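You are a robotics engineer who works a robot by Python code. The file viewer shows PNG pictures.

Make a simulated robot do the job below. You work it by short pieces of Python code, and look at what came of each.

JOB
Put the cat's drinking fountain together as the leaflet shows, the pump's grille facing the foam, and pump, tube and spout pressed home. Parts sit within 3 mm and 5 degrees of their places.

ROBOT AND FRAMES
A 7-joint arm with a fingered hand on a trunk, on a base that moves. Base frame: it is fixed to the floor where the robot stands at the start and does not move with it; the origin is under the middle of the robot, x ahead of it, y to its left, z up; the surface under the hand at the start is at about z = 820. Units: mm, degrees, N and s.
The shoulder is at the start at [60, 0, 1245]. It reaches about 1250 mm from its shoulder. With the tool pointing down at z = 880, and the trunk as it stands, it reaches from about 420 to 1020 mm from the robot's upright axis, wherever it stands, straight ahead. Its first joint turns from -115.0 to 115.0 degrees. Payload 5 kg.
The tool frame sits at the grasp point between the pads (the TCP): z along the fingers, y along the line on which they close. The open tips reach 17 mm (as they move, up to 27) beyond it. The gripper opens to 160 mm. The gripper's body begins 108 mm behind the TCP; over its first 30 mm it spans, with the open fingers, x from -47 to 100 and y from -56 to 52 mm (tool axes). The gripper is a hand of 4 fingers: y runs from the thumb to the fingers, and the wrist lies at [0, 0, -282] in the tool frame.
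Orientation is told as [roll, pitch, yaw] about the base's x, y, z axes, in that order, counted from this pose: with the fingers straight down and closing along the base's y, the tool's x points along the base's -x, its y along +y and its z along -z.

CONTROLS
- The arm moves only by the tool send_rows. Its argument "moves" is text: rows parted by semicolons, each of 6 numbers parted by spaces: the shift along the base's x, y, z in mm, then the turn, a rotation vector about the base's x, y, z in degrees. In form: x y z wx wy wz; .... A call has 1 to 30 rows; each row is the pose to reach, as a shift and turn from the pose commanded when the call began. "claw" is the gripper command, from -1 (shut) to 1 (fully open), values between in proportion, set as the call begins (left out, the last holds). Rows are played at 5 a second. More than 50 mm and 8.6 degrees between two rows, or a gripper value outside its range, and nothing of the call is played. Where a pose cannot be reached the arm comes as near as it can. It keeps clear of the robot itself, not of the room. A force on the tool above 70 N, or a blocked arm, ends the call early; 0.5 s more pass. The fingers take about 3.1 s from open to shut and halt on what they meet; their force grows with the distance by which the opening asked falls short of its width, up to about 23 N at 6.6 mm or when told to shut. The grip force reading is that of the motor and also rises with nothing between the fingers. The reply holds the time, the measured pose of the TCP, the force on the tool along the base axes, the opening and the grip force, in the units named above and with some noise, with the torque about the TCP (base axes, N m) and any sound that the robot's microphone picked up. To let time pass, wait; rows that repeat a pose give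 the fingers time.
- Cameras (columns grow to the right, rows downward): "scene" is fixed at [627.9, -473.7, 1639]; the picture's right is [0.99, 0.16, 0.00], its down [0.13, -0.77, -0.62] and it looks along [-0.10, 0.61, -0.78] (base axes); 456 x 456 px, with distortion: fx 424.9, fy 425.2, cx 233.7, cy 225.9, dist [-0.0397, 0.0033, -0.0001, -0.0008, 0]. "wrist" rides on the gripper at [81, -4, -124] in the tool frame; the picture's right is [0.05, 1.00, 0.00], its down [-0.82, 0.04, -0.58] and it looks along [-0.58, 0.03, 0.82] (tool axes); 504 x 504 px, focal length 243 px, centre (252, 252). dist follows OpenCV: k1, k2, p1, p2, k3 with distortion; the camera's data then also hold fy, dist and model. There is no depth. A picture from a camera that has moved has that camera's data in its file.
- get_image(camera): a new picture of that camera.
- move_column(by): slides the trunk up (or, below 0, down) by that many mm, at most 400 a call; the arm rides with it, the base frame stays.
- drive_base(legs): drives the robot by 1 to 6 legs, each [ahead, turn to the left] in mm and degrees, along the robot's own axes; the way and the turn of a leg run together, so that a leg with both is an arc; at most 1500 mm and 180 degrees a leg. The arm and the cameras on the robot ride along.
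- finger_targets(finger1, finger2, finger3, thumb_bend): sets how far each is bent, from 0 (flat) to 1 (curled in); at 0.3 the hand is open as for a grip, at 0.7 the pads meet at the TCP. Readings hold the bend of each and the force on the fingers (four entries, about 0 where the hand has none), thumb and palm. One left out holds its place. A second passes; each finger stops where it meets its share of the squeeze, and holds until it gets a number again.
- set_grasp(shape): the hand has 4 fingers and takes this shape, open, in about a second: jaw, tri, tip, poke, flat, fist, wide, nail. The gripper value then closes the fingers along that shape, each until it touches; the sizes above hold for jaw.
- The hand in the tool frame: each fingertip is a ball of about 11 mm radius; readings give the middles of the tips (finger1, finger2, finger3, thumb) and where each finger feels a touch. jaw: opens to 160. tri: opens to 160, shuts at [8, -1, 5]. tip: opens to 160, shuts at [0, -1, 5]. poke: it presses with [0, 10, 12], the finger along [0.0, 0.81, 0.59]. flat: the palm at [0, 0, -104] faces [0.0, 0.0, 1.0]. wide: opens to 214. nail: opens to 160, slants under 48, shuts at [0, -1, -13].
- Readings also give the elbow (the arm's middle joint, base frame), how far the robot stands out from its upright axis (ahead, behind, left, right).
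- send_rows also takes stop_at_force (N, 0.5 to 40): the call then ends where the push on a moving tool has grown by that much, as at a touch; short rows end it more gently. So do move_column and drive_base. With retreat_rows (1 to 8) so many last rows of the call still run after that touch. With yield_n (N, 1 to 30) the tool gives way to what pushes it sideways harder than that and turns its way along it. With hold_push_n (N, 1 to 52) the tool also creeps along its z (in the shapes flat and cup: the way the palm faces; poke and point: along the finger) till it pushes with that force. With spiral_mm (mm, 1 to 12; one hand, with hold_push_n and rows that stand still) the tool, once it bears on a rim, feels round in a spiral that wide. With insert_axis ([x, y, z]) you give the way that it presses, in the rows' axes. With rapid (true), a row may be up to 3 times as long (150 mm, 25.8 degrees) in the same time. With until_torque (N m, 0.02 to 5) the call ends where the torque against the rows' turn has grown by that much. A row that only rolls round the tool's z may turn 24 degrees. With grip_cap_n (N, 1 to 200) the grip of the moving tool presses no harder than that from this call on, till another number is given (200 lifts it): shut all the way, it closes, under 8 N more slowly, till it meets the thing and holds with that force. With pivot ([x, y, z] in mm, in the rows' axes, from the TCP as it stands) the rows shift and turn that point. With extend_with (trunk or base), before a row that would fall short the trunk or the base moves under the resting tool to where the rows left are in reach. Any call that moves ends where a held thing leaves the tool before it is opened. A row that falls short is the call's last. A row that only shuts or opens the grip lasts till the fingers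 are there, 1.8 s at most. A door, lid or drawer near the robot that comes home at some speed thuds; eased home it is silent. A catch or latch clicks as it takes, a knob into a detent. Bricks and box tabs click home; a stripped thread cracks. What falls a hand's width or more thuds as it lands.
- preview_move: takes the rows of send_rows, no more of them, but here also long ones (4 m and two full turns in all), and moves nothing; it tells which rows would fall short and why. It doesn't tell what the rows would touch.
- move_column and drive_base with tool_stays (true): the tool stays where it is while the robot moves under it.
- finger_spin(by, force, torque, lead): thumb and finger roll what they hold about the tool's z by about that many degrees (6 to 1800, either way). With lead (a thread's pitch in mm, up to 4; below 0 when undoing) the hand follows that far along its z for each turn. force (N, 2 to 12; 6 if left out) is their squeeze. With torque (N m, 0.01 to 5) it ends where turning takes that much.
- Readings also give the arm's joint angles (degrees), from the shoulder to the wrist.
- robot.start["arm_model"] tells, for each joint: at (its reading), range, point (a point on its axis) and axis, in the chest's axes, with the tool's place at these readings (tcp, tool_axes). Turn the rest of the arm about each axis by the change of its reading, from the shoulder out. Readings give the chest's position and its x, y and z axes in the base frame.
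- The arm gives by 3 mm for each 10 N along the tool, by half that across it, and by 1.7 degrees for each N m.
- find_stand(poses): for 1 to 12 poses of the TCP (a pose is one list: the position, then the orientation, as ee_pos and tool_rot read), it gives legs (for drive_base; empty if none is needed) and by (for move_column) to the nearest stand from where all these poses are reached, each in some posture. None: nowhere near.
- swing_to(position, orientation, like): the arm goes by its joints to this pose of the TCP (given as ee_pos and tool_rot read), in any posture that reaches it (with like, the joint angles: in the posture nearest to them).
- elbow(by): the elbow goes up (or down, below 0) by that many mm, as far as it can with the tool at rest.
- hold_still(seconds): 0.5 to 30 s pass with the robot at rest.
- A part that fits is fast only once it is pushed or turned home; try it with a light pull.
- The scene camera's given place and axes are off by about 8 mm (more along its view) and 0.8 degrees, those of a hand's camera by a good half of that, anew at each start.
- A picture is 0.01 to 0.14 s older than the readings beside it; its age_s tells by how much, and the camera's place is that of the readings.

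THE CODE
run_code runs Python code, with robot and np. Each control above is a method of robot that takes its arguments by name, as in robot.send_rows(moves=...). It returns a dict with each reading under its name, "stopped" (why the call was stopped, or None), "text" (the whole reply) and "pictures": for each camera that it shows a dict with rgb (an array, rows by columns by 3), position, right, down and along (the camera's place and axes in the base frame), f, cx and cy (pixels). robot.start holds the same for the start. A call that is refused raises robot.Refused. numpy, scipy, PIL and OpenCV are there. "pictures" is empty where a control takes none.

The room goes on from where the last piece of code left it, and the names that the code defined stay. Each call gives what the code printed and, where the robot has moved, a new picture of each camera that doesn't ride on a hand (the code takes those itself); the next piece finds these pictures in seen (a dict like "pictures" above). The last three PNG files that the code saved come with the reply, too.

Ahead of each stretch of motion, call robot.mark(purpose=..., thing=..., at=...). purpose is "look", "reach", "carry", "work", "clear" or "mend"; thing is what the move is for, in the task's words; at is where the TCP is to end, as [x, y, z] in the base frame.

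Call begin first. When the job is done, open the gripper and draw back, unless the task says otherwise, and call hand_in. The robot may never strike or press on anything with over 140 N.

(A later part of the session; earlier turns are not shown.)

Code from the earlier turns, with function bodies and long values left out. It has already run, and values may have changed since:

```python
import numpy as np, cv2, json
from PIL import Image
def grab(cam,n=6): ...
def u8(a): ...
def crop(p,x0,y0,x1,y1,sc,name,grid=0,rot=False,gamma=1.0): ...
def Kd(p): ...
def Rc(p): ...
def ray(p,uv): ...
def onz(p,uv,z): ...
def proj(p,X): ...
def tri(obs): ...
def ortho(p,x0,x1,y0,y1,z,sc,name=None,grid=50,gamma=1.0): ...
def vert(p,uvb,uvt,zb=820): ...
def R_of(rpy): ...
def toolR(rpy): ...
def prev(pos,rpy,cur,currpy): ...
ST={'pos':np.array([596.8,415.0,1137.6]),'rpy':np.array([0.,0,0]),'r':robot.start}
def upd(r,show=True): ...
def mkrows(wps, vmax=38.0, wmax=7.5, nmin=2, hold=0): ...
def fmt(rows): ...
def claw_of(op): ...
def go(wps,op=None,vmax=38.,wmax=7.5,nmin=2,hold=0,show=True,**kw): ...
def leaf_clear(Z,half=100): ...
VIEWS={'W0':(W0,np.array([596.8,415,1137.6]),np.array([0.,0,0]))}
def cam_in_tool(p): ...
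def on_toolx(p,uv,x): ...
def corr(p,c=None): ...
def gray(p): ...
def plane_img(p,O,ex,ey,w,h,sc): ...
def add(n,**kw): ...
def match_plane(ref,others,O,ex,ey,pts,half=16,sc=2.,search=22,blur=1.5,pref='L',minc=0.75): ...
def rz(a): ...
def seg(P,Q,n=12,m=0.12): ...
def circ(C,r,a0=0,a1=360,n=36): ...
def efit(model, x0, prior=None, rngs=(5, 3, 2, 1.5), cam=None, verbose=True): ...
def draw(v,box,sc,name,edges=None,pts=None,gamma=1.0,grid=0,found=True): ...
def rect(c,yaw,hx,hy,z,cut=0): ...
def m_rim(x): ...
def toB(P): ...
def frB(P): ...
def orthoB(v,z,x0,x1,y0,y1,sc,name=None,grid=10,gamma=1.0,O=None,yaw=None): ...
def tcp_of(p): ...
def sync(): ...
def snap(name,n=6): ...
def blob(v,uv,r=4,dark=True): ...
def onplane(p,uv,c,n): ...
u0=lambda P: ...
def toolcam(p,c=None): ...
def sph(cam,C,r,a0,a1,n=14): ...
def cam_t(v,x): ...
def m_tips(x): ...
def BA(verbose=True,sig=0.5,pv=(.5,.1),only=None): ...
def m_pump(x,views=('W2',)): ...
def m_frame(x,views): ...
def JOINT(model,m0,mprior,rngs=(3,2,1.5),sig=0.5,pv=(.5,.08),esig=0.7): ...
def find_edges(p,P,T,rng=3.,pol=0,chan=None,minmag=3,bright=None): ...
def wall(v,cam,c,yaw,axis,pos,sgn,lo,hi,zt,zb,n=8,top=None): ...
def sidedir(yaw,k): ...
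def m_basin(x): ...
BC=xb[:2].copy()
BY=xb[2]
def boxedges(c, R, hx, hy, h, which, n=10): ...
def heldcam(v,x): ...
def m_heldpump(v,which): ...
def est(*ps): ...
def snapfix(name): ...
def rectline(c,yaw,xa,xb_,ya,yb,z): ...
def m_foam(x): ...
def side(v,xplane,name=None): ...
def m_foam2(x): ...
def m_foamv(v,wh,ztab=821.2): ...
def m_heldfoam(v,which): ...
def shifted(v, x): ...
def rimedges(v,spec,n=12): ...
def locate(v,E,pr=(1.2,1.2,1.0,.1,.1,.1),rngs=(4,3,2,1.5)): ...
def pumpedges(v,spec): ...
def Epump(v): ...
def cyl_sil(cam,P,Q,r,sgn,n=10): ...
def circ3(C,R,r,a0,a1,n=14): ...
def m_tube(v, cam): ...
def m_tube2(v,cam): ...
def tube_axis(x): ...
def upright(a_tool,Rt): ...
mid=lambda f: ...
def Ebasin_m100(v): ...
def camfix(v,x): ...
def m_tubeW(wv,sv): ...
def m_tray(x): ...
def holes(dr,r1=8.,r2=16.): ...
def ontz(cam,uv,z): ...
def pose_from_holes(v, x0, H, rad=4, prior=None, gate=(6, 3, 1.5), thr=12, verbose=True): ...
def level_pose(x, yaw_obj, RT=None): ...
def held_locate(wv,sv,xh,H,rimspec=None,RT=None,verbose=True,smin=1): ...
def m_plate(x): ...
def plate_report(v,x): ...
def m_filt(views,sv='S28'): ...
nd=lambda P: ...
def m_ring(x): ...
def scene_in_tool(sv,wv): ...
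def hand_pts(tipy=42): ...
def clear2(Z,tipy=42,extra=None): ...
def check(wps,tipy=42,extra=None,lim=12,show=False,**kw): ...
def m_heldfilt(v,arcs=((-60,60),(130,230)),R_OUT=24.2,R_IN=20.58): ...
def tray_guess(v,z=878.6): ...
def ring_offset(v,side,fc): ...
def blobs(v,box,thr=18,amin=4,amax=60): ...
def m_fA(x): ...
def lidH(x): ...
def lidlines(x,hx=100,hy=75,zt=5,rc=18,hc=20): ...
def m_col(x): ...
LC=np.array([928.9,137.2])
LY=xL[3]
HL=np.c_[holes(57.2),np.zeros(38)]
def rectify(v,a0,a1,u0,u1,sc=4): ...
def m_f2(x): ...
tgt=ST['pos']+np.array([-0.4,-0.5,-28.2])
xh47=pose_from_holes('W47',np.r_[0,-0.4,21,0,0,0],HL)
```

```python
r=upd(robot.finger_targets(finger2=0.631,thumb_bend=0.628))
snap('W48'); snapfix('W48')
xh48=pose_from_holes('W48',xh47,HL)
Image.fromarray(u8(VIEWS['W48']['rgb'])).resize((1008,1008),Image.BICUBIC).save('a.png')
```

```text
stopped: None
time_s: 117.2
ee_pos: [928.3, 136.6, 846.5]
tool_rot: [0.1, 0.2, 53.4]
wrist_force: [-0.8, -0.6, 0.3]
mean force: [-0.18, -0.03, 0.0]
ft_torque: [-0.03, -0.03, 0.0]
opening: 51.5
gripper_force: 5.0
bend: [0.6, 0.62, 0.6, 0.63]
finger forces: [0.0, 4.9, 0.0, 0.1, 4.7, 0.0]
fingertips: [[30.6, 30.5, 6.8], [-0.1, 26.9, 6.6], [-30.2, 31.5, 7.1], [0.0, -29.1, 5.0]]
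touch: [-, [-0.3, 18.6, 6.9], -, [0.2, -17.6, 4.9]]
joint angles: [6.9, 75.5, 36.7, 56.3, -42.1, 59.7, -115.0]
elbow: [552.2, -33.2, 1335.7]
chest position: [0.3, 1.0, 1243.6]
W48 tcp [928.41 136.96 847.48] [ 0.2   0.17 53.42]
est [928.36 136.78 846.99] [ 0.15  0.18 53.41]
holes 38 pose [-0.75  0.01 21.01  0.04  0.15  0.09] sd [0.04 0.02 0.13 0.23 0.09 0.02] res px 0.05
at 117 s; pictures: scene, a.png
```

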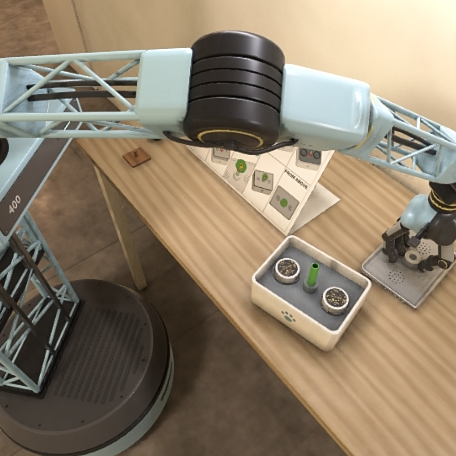

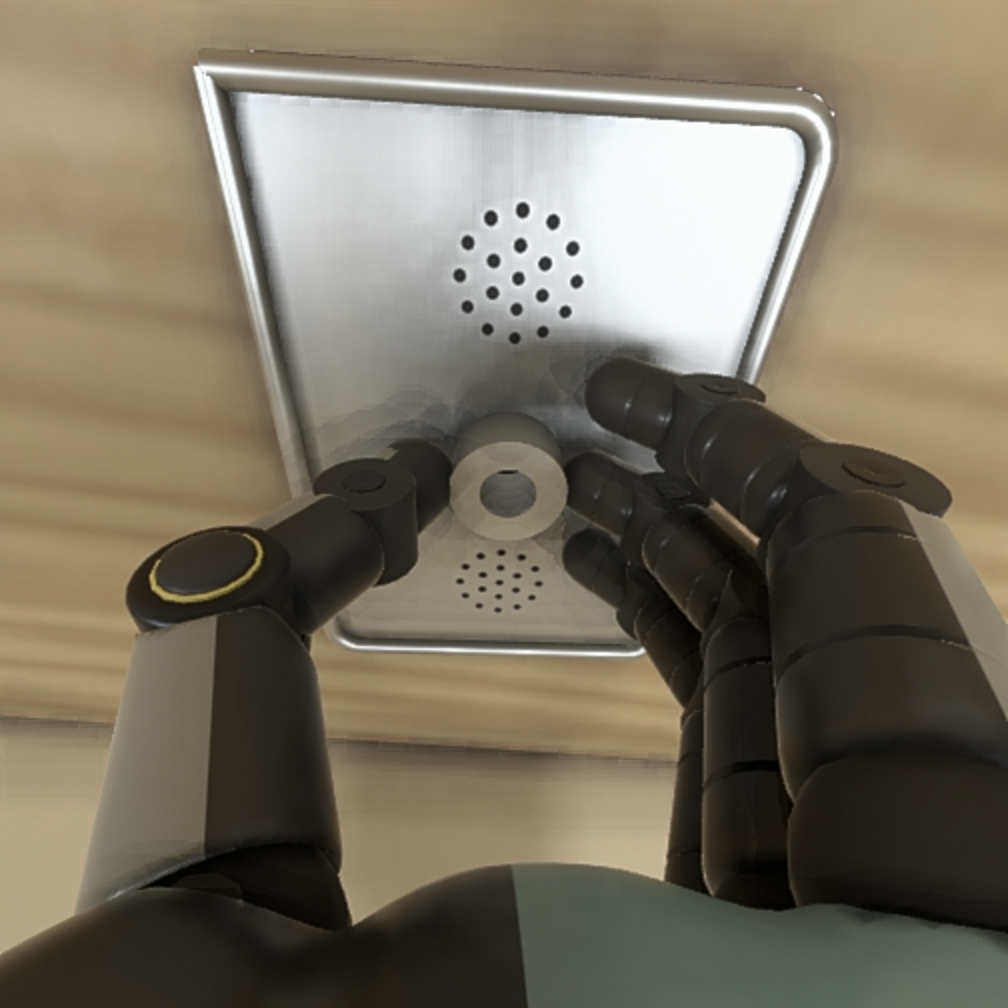

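```python
robot.mark(purpose='carry',thing='lid',at=[BC[0],BC[1],932])
r=go([(ST['pos']+[0,0,30],[0.1,0.1,LY])],vmax=12,hold=0)
snap('W49'); snapfix('W49')
xh49=pose_from_holes('W49',xh48,HL,gate=(10,5,2))
Image.fromarray(u8(VIEWS['W49']['rgb'])).resize((1008,1008),Image.BICUBIC).save('a.png')
```

```text
stopped: None
time_s: 118.2
ee_pos: [930.7, 137.1, 878.7]
tool_rot: [0.1, 0.1, 53.4]
wrist_force: [0.4, -0.8, -1.7]
ft_torque: [0.03, -0.01, 0.02]
opening: 51.6
gripper_force: 5.4
bend: [0.6, 0.62, 0.6, 0.62]
finger forces: [0.0, 5.8, 0.0, 0.0, 5.8, 0.0]
fingertips: [[30.6, 30.5, 6.8], [-0.1, 26.9, 6.6], [-30.2, 31.5, 7.1], [0.0, -29.1, 5.0]]
touch: [-, [-0.4, 18.3, 6.9], -, [0.0, -18.4, 5.1]]
joint angles: [7.3, 73.1, 37.1, 57.3, -41.3, 61.1, -115.1]
elbow: [544.4, -36.4, 1355.7]
joints allow a turn about the tool's z of: [320.0, -60.0]
chest position: [0.3, 1.0, 1243.6]
W49 tcp [927.88 137.25 879.21] [ 0.2   0.08 53.47]
est [929.29 137.17 878.95] [ 0.15  0.09 53.43]
holes 38 pose [-0.79 -0.12 21.18 -0.    0.24  0.12] sd [0.04 0.02 0.13 0.23 0.09 0.02] res px 0.05
at 118 s; pictures: scene, a.png
```

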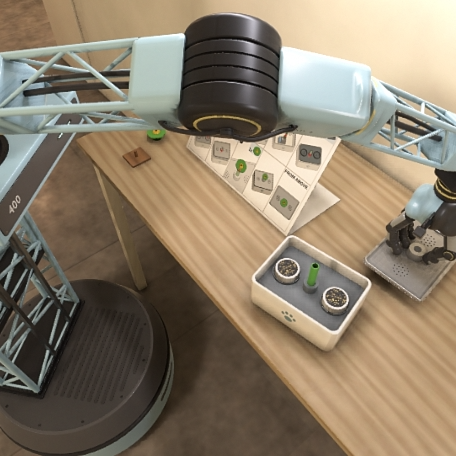

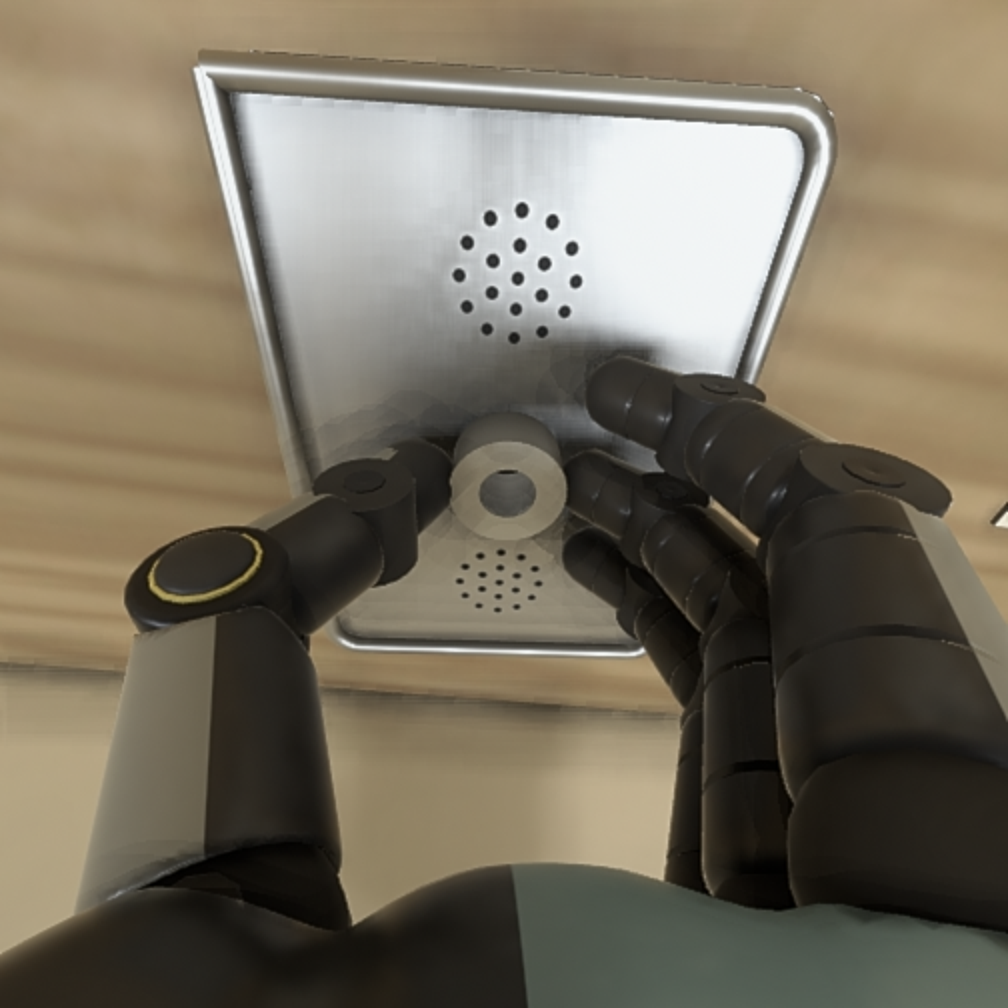

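```python
lidpts=np.array([[x_,y_,z_] for x_ in np.linspace(-100,100,21) for y_ in np.linspace(-75,75,16) for z_ in (28,)])
Rn,rpyL=level_pose(xh49,BY+180); print(rpyL)
TUBE=frB([0.2,0.6,957])
tg=np.r_[TUBE[:2],0]-np.r_[(Rn@xh49[:3])[:2],0]; tg[2]=992; print(tg)
wps=[([922,133,930],[0.1,0.1,LY-3]),([885,112,982],[0.1,0.1,LY-18]),([800,60,1004],[0,0.1,LY-50]),([725,15,1002],[0,0.1,-22]),(tg,rpyL)]
check(wps,tipy=32,extra=lidpts,vmax=30,wmax=6)
rows,Z=mkrows(wps,vmax=30,wmax=6)
for z_ in Z:
    P=lidpts@toolR(z_[3:]).T+z_[:3]; Pb=np.array([toB(q) for q in P])
    db=np.sqrt(np.clip(abs(Pb[:,0])-100,0,None)**2+np.clip(abs(Pb[:,1])-75,0,None)**2+np.clip(Pb[:,2]-905.4,0,None)**2).min()
    dt=np.sqrt(np.clip(np.hypot(Pb[:,0],Pb[:,1])-12,0,None)**2+np.clip(Pb[:,2]-957,0,None)**2).min()
    print(z_.round(0),round(db),round(dt))
```

```text
[ -0.     0.24 -28.9 ]
[700.1    1.44 992.  ]
18 rows; clearance leaflet, wall [93.92 91.76] every row is in reach
[929. 137. 889.   0.   0.  53.] 58 137
[926. 136. 910.   0.   0.  52.] 56 135
[920. 132. 936.   0.   0.  50.] 49 131
[907. 125. 960.   0.   0.  44.] 43 123
[894. 117. 976.   0.   0.  39.] 46 112
[879. 109. 985.   0.   0.  33.] 51 97
[865. 100. 991.   0.   0.  28.] 57 80
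[851.  91. 996.   0.   0.  22.] 63 62
[ 836.   82. 1000.    0.    0.   16.] 67 44
[ 821.   73. 1003.    0.    0.   11.] 69 27
[ 805.   63. 1004.    0.    0.    5.] 70 19
[ 790.   54. 1004.    0.    0.   -0.] 71 19
[ 774.   44. 1004.    0.    0.   -6.] 70 19
[ 758.   34. 1003.    0.    0.  -12.] 70 18
[ 741.   24. 1003.    0.    0.  -17.] 69 18
[ 722.   14. 1002.   -0.    0.  -23.] 68 17
[707.   5. 996.  -0.   0. -27.] 62 11
[700.   1. 992.  -0.   0. -29.] 58 7
at 118 s; pictures: scene
```

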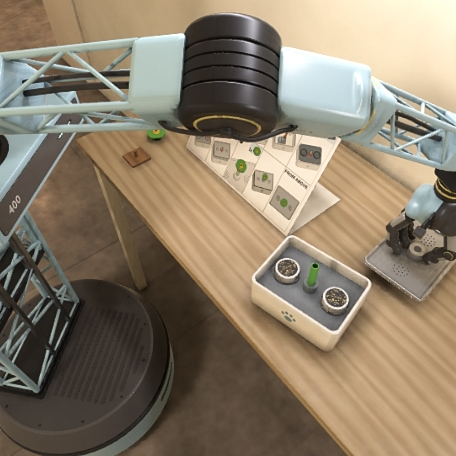

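```python
r=go(wps,vmax=30,wmax=6)
snap('W50'); snapfix('W50'); VIEWS['S50']=grab('scene',10)
xh50=pose_from_holes('W50',xh49,HL,gate=(10,5,2))
Image.fromarray(u8(VIEWS['W50']['rgb'])).resize((1008,1008),Image.BICUBIC).save('a.png')
crop(VIEWS['S50'],240,195,400,365,6,'b.png')
```

```text
stopped: None
time_s: 122.1
ee_pos: [698.5, 0.6, 989.5]
tool_rot: [-0.3, 0.3, -29.4]
wrist_force: [-0.3, 0.5, -0.9]
ft_torque: [0.02, 0.02, -0.01]
opening: 51.6
gripper_force: 5.6
bend: [0.6, 0.62, 0.6, 0.62]
finger forces: [0.0, 5.8, 0.1, 0.1, 5.8, 0.0]
fingertips: [[30.6, 30.5, 6.8], [-0.1, 26.9, 6.6], [-30.2, 31.5, 7.1], [0.0, -29.1, 5.0]]
touch: [-, [-0.6, 18.4, 7.2], -, [-0.1, -18.0, 4.3]]
joint angles: [17.1, 39.0, 22.4, 107.0, -22.7, 38.8, -41.9]
elbow: [393.8, -85.9, 1607.9]
joints allow a turn about the tool's z of: [280.0, -160.0]
chest position: [0.3, -0.3, 1245.0]
W50 tcp [697.76   0.73 990.18] [ -0.33   0.36 -29.18]
est [698.13   0.67 989.84] [ -0.32   0.33 -29.29]
holes 38 pose [-0.74 -0.19 21.32  0.02 -0.33  0.11] sd [0.04 0.02 0.13 0.23 0.09 0.02] res px 0.05
at 122 s; pictures: scene, a.png, b.png
```

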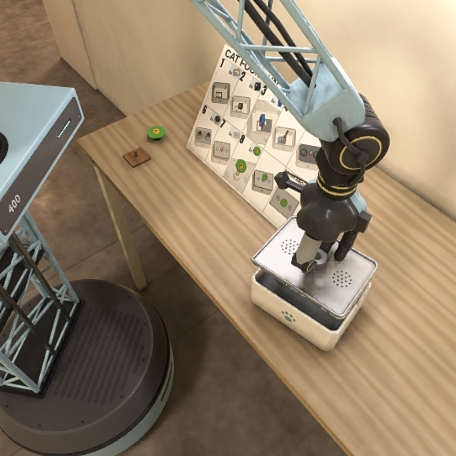

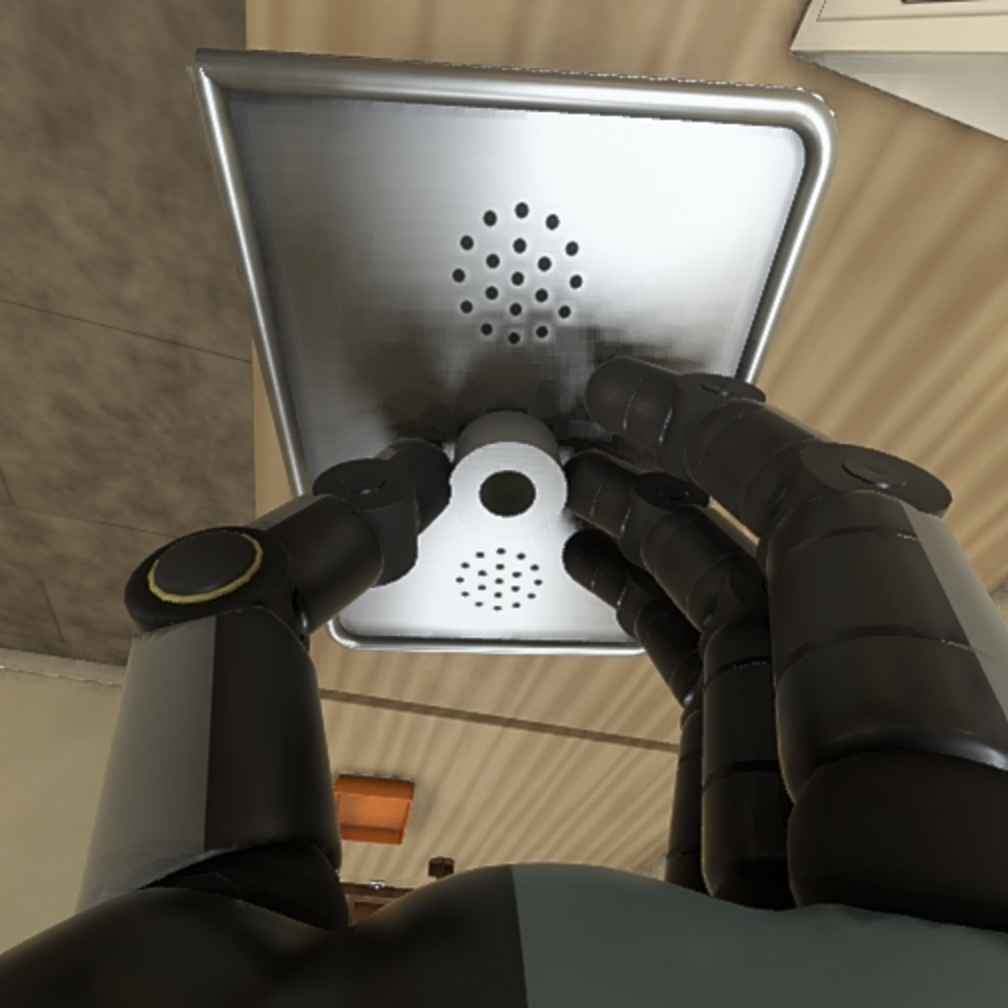

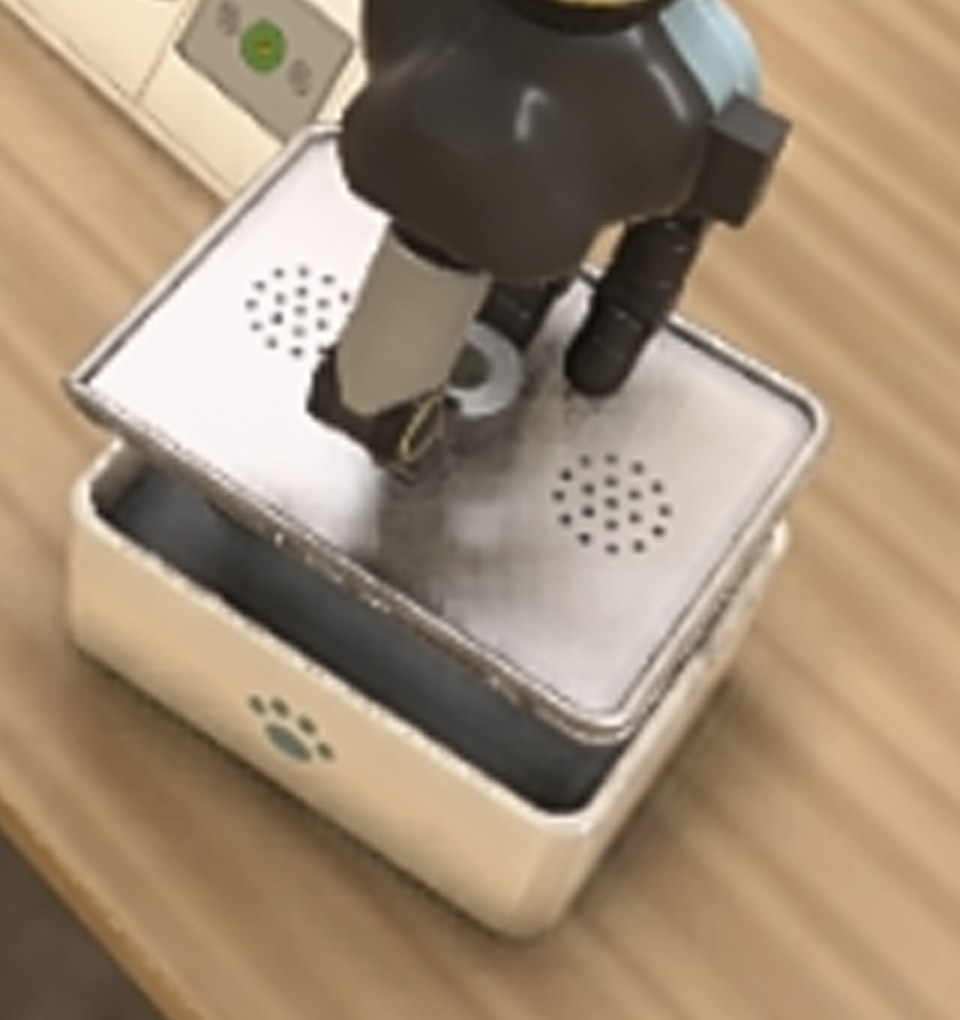

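```python
t_,rp_=held_locate('W50','S50',xh50,HL)
def m_tt(x):
    c=frB([x[0],x[1],x[2]]); P,T=circ(c,x[3],0,360,16); P2,T2=circ(c,x[4],-20,200,10)
    return [('S46',(P,T),{'bright':(P-c)/5}),('S46',(P2,T2))]
xt=efit(m_tt,[0.2,0.6,957,5.5,7.6],prior=[2,2,.3,1,1],rngs=(1.2,1,1))
crop(VIEWS['S50'],245,250,385,330,8,'a.png')
cen=t_+toolR(rp_)@xh50[:3]
draw('S50',(245,210,385,330),8,'b.png',edges=[np.array(k) for k in rect(cen,-29.3,99.6,74.5,cen[2]-3)]+[np.array(k) for k in rect(cen,-29.3,99.6,74.5,cen[2]+3)])
```

```text
scene shift px (np.float64(0.75), np.float64(-0.25)) n 37 res [0.12 0.13] mean [-0.04  0.04] fix [ 0.45  0.62  0.1   0.01  0.01 -0.02]
tcp [698.2    1.35 990.28] plate centre in basin [ -1.53  -0.59 968.96] plate rpy [  0.35  -0.7  150.91] yaw err -0.3094958475186331
fit [ -0.49   0.81 957.01   4.7    7.6 ] 
 sd [0.36 0.43 0.3  0.26 1.  ] medres px 0.04 n 21
at 122 s; pictures: a.png, b.png
```

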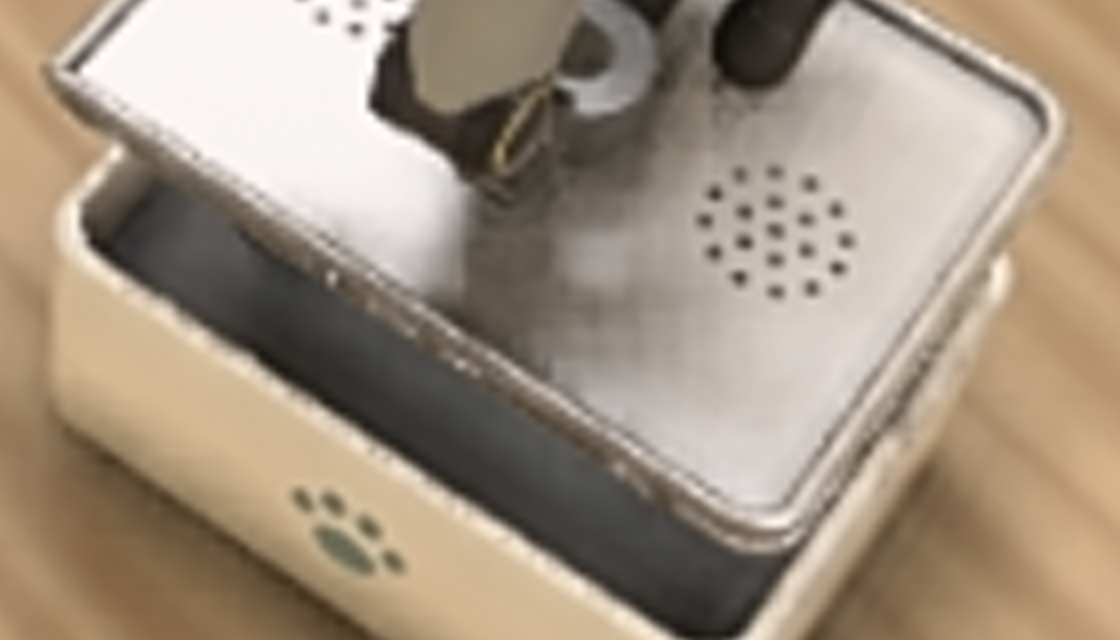

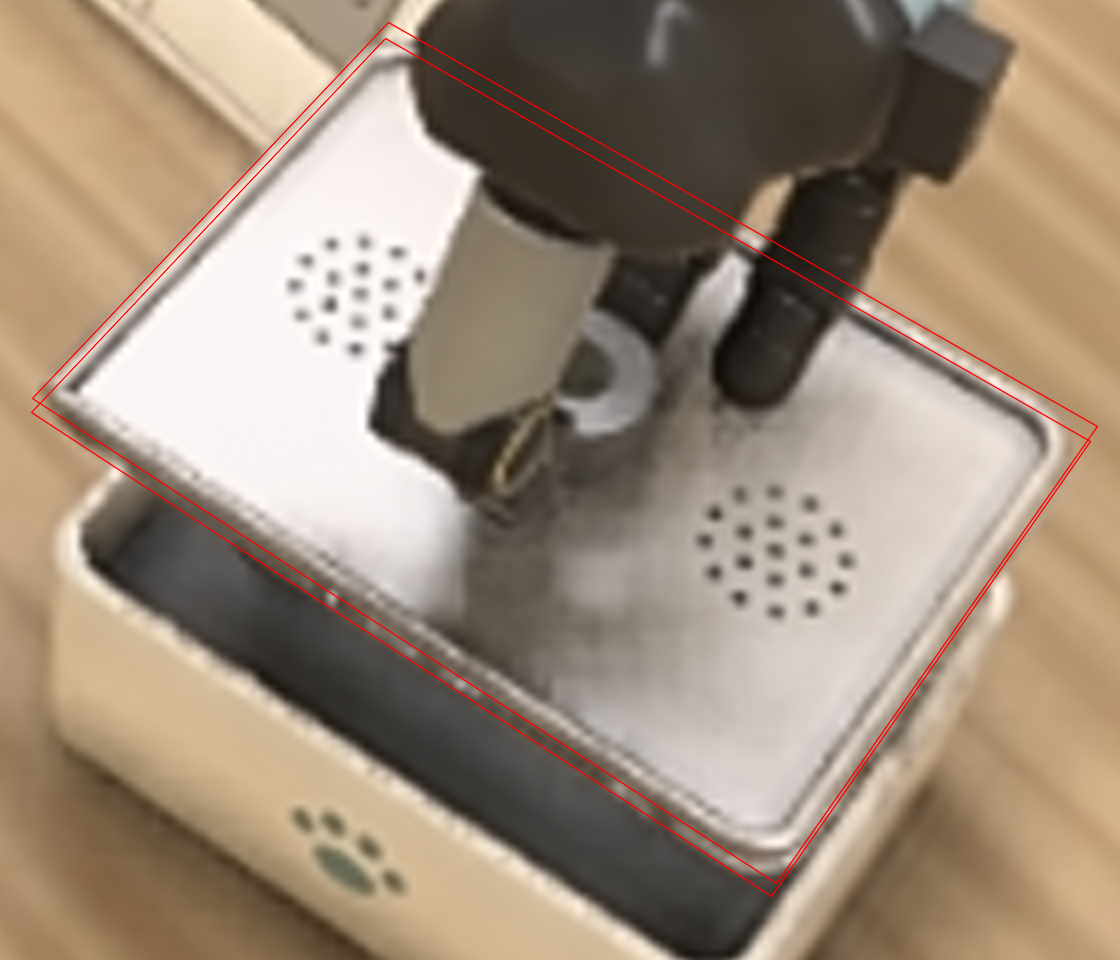

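```python
Rn,rpyL=level_pose(xh50,BY+180); print(rpyL)
TUBE=frB([-0.1,0.7,957])
ST['pos']=t_.copy(); ST['rpy']=rp_.copy()
tg=np.r_[TUBE[:2],0]-np.r_[(Rn@xh50[:3])[:2],0]; tg[2]=987.0
print(tg-t_, rpyL-rp_)
tg2=t_+(tg-t_)*np.array([.8,.8,1]); rp2=rp_+(rpyL-rp_)*0.85
r=go([(tg2,rp2)],vmax=4,stop_at_force=3)
snap('W51'); VIEWS['S51']=grab('scene',10)
xh51=pose_from_holes('W51',xh50,HL,gate=(10,5,2))
t_,rp_=held_locate('W51','S51',xh51,HL)
```

```text
[  0.02  -0.33 -28.89]
[ 1.58  0.45 -3.28] [ 0.35 -0.7   0.31]
stopped: None
time_s: 122.8
ee_pos: [700.3, 1.9, 985.5]
tool_rot: [0.1, -0.2, -28.7]
wrist_force: [-0.2, 0.3, -2.1]
ft_torque: [0.0, 0.01, 0.02]
opening: 51.6
gripper_force: 5.9
bend: [0.6, 0.62, 0.6, 0.62]
finger forces: [0.1, 5.8, 0.1, 0.0, 5.8, 0.1]
fingertips: [[30.6, 30.5, 6.8], [-0.1, 26.9, 6.6], [-30.2, 31.5, 7.1], [0.0, -29.1, 5.0]]
touch: [-, [0.2, 17.8, 6.4], -, [0.3, -18.0, 4.8]]
joint angles: [17.1, 39.2, 22.3, 107.2, -23.2, 37.7, -42.1]
elbow: [395.8, -88.0, 1610.3]
joints allow a turn about the tool's z of: [280.0, -160.0]
chest position: [0.4, -0.4, 1245.0]
W51 tcp [700.5    0.85 987.28] [  0.12  -0.26 -28.71]
holes 38 pose [-0.79 -0.2  21.35  0.15 -0.11  0.17] sd [0.04 0.02 0.13 0.24 0.09 0.02] res px 0.05
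scene shift px (np.float64(0.0), np.float64(-0.75)) n 37 res [0.15 0.15] mean [0.01 0.03] fix [-0.73  1.4  -0.31  0.01  0.01 -0.03]
tcp [699.77   2.25 986.97] plate centre in basin [ -0.3    1.13 965.62] plate rpy [  0.03   0.13 151.43] yaw err 0.21082829065829856
at 123 s; pictures: scene
```

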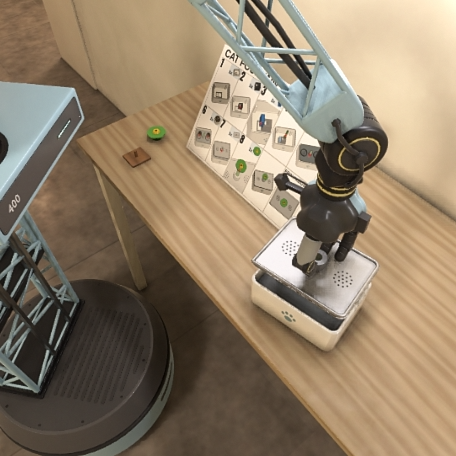

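```python
ST['pos']=t_.copy(); ST['rpy']=rp_.copy()
dxy=rz(BY)@np.array([0.1,-0.35,0])
r=go([(t_+dxy*0.7+[0,0,-10],rp_+[0,0,-0.05]),(t_+dxy+[0,0,-61],rp_+[0,0,-0.15])],vmax=4.5,stop_at_force=3)
snap('W52'); VIEWS['S52']=grab('scene',10)
xh52=pose_from_holes('W52',xh51,HL,gate=(10,5,2))
t_,rp_=held_locate('W52','S52',xh52,HL)
Image.fromarray(u8(VIEWS['W52']['rgb'])).resize((1008,1008),Image.BICUBIC).save('a.png')
crop(VIEWS['S52'],240,215,400,365,6,'b.png')
```

```text
stopped: stopped in row 16: the force on the tool changed by as much as was asked; the commanded pose now lies on the row's line, as far along as the tool got
time_s: 126.6
ee_pos: [700.6, 0.6, 929.0]
tool_rot: [0.2, -0.1, -29.2]
wrist_force: [0.0, 0.0, -0.5]
ft_torque: [0.01, 0.0, -0.01]
opening: 51.9
gripper_force: 6.0
bend: [0.6, 0.62, 0.6, 0.62]
finger forces: [0.0, 6.2, 0.1, 0.0, 6.3, 0.1]
fingertips: [[30.6, 30.5, 6.8], [-0.1, 26.9, 6.6], [-30.2, 31.5, 7.1], [0.0, -29.1, 5.0]]
touch: [-, [-0.1, 16.7, 7.0], -, [-0.1, -18.5, 4.8]]
joint angles: [15.3, 44.2, 20.1, 107.1, -26.1, 33.0, -39.1]
elbow: [426.9, -85.3, 1575.5]
joints allow a turn about the tool's z of: [280.0, -160.0]
chest position: [0.2, -0.2, 1245.3]
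stopped in row 16: the force on the tool changed by as much as was asked; the commanded pose now lies on the row's line, as far along as the tool got
W52 tcp [699.58   1.71 930.17] [  0.11  -0.26 -29.19]
holes 32 pose [-0.74 -0.29 21.09  0.1  -0.21  0.18] sd [0.04 0.02 0.14 0.25 0.09 0.02] res px 0.06
scene shift px (np.float64(0.5), np.float64(0.0)) n 38 res [0.12 0.11] mean [-0.03  0.03] fix [ 0.57  0.15 -0.22  0.    0.   -0.01]
tcp [700.15   1.86 929.95] plate centre in basin [  0.17   0.86 908.86] plate rpy [ -0.02   0.04 150.98] yaw err -0.23652574039999763
at 127 s; pictures: scene, a.png, b.png
```

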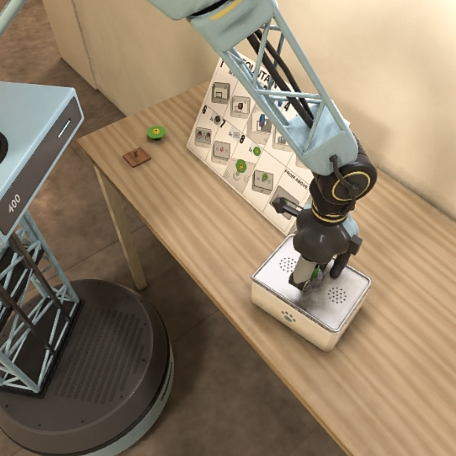

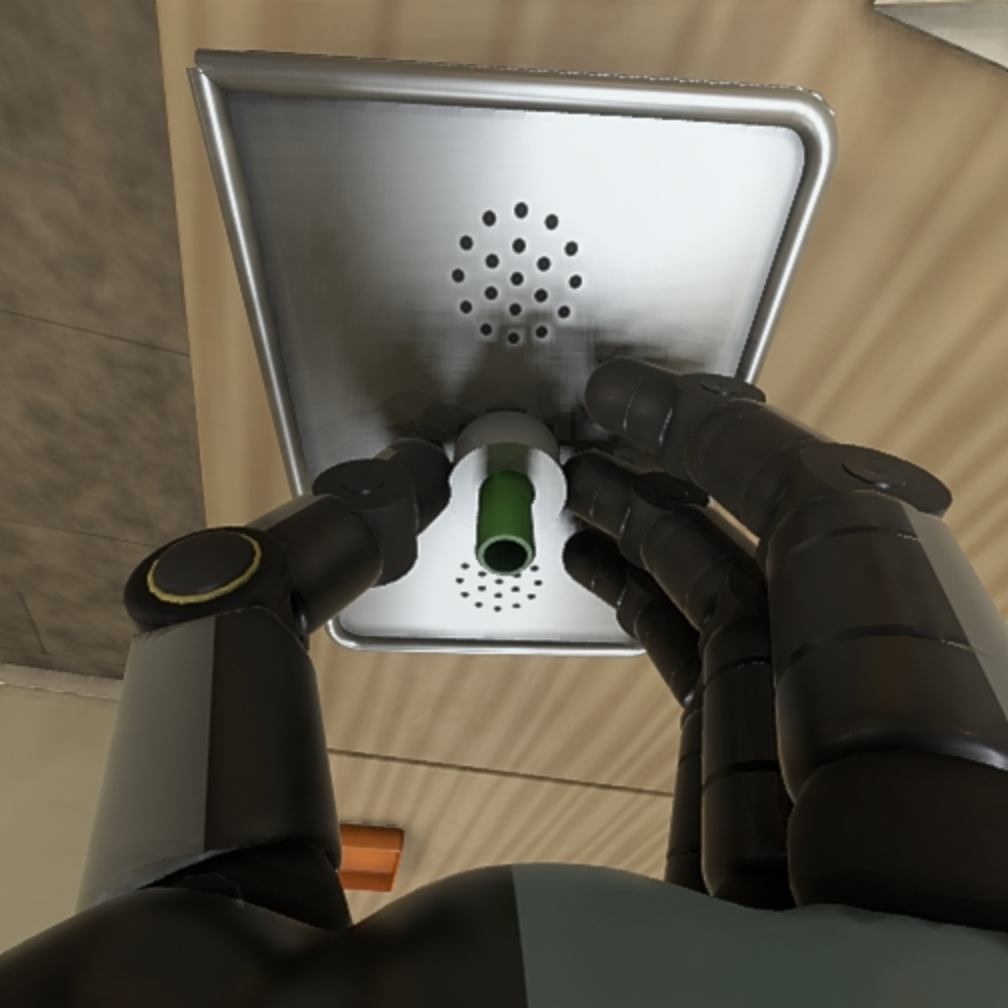

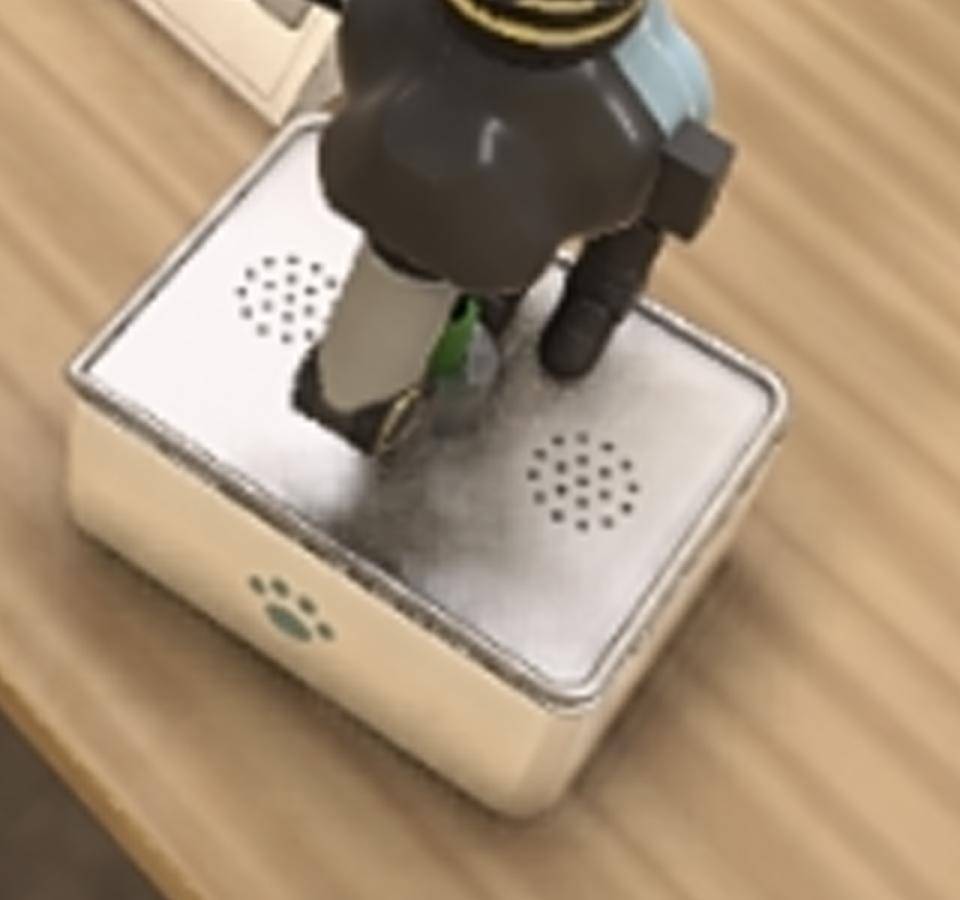

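```python
SP=np.array([231.5,477.6,842.])
for k_,v_ in VIEWS.items():
    if k_[0]=='W':
        p_=corr(v_); u_=proj(p_,SP); d_=(SP-p_['position'])@p_['along']
        if d_>0 and -10<u_[0]<514 and -10<u_[1]<514: print(k_,u_.round(0),round(d_),v_.get('tcp'),v_.get('rpy'))
allS=np.mean([VIEWS[k_]['rgb'] for k_ in ['S45','S50','S51','S52','S44','S41']],0)
VIEWS['Ssp']=dict(VIEWS['S45']); VIEWS['Ssp']['rgb']=allS
crop(VIEWS['Ssp'],138,115,174,151,24,'a.png',grid=5)
crop(VIEWS['W22'],225,0,335,110,8,'b.png',grid=10)
Image.fromarray(u8(VIEWS['W22']['rgb'])).resize((1008,1008),Image.BICUBIC).save('c.png')
```

```text
W16 [155. 438.] 563 [673.61  18.3  928.97] [  0.19  -0.39 151.56]
W17 [148. 473.] 515 [671.43  16.28 874.53] [ -0.38   0.39 151.01]
W18 [146. 476.] 509 [670.35  18.03 868.18] [ -0.77   0.41 151.22]
W19 [147. 476.] 511 [672.29  17.85 869.29] [ -0.73   0.41 151.06]
W20 [148. 475.] 512 [672.94  18.14 869.65] [ -0.77   0.36 151.09]
W21 [147. 470.] 517 [671.4   17.67 875.42] [ -0.45   0.11 151.28]
W22 [279.  52.] 183 [199.57 380.71 955.35] [ -0.1   -0.04 -99.8 ]
W23 [288.  41.] 127 [201.33 381.31 885.81] [  0.02   0.06 -99.97]
W24 [288.  42.] 128 [201.63 381.38 886.47] [ -0.16   0.16 -99.95]
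W25 [291.  47.] 147 [196.55 381.87 909.95] [ -0.06   0.18 -99.88]
at 127 s; pictures: a.png, b.png, c.png
```

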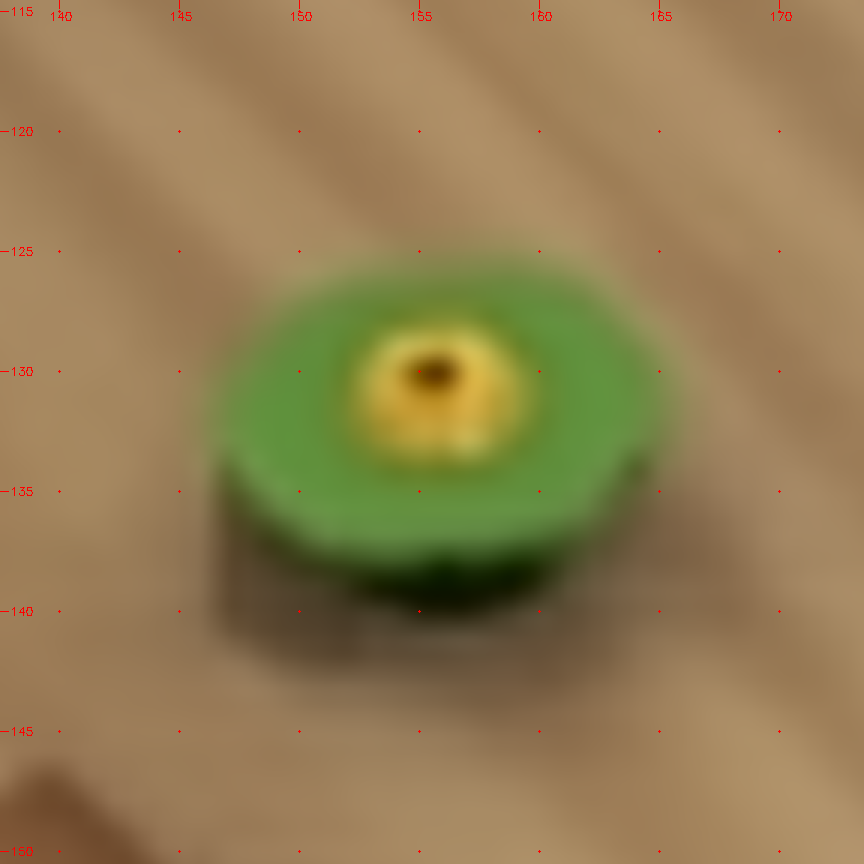

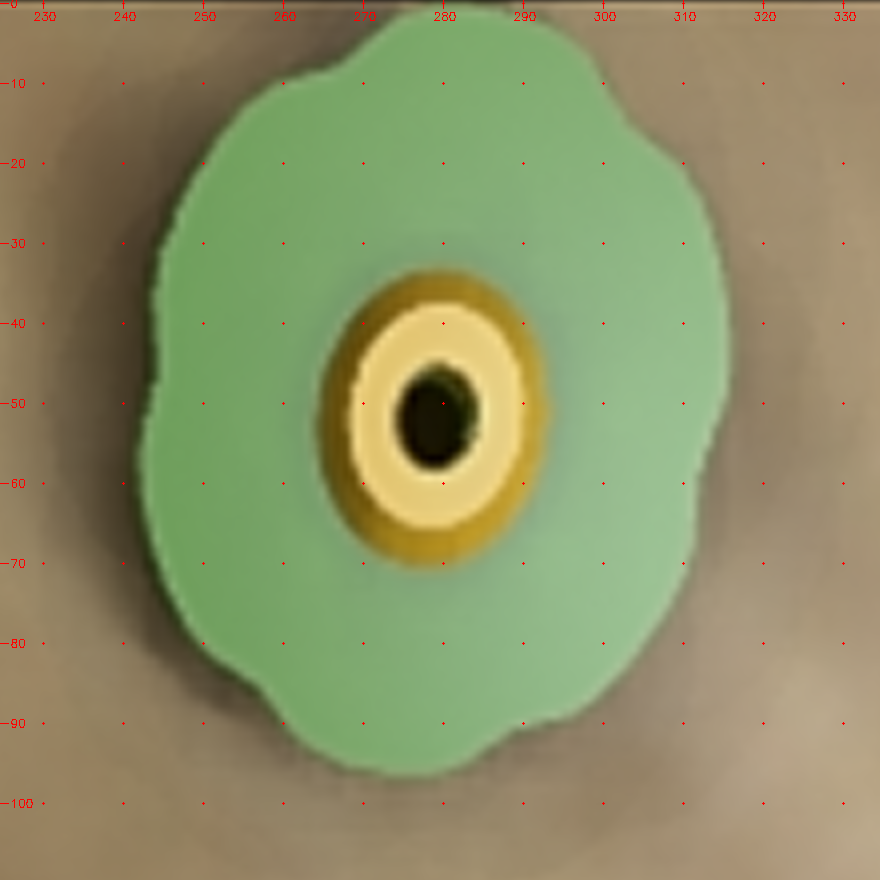

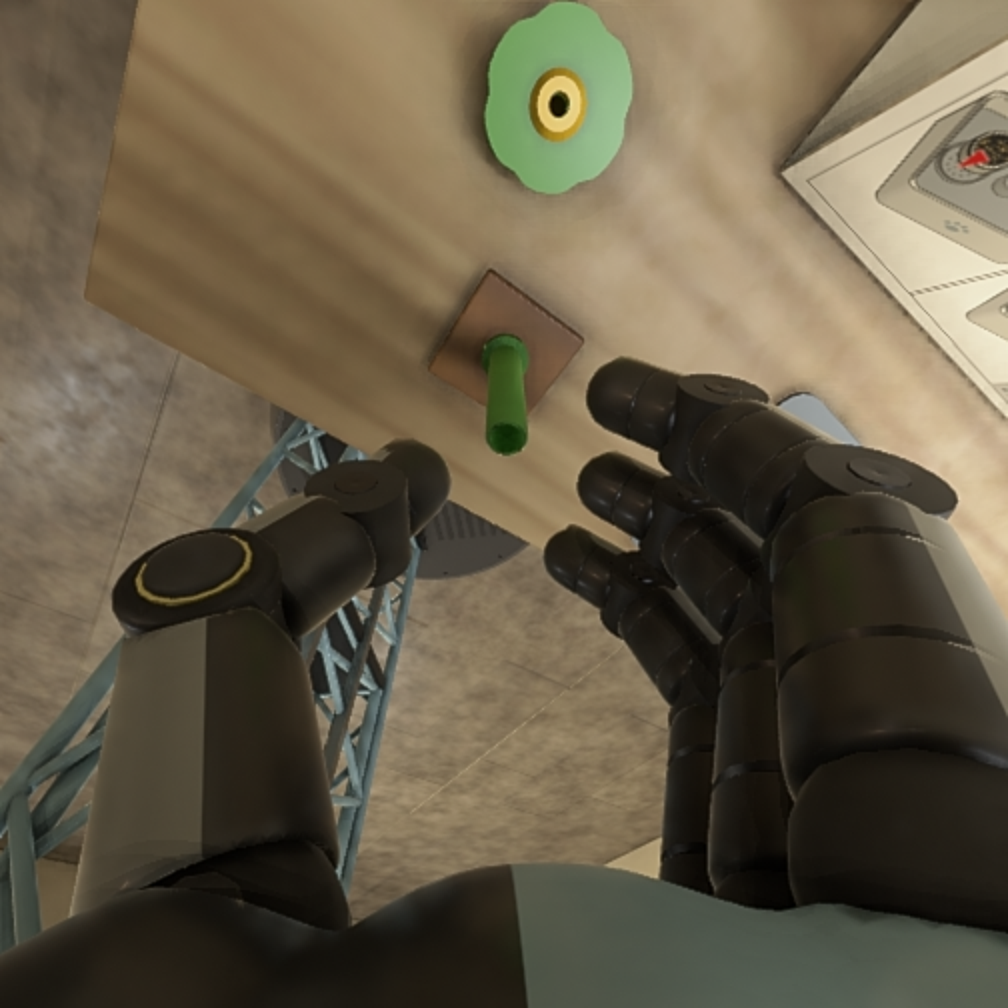

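```python
ims=[]
for k_ in ['W16','W17','W19','W21']:
    u_=proj(corr(VIEWS[k_]),SP).round().astype(int)
    ims.append(crop(VIEWS[k_],u_[0]-25,u_[1]-20,u_[0]+25,u_[1]+20,10,None,rot=True))
Image.fromarray(np.vstack([np.hstack(ims[:2]),np.hstack(ims[2:])])).save('a.png')
Image.fromarray(np.hstack([crop(VIEWS['W23'],220,0,360,130,4,None),crop(VIEWS['W25'],220,0,360,130,4,None)])).save('b.png')
def m_y(x):
    E=[]
    for i,v in enumerate(['W22','W23','W25']):
        c=np.array(x[:3])+x[7+3*i:10+3*i]; b=np.array([c[0],c[1],c[2]-x[5]])
        P,T=circ(c,x[3],0,360,20); E.append((v,(P,T),{'bright':-(P-c)/8}))
        P,T=circ(c,x[6],0,360,12); E.append((v,(P,T),{'bright':(P-c)/3}))
        E.append((v,circ(b,x[4],0,360,20),{'chan':[1,0,-1]}))
    c=np.array(x[:3]); P,T=circ(c,x[6],0,360,10); E.append(('Ssp',(P,T),{'bright':(P-c)/3}))
    return E
xy=efit(m_y,[231.5,477.6,847,8,11,5,3.5]+[0]*9,prior=[5,5,5,2,2,4,2]+[.9]*9,rngs=(4,3,2,1.5))
draw('W22',(225,0,335,110),8,'c.png')
```

```text
fit [231.56 477.59 846.68   8.04  10.74   4.35   3.77  -0.52  -0.2   -0.26   0.17  -0.26   0.49   0.02   0.51  -0.06] 
 sd [0.49 0.58 0.89 0.06 0.07 0.41 0.05 0.5  0.55 0.84 0.5  0.55 0.74 0.51 0.55 0.73] medres px 0.08 n 182
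at 127 s; pictures: a.png, b.png, c.png
```

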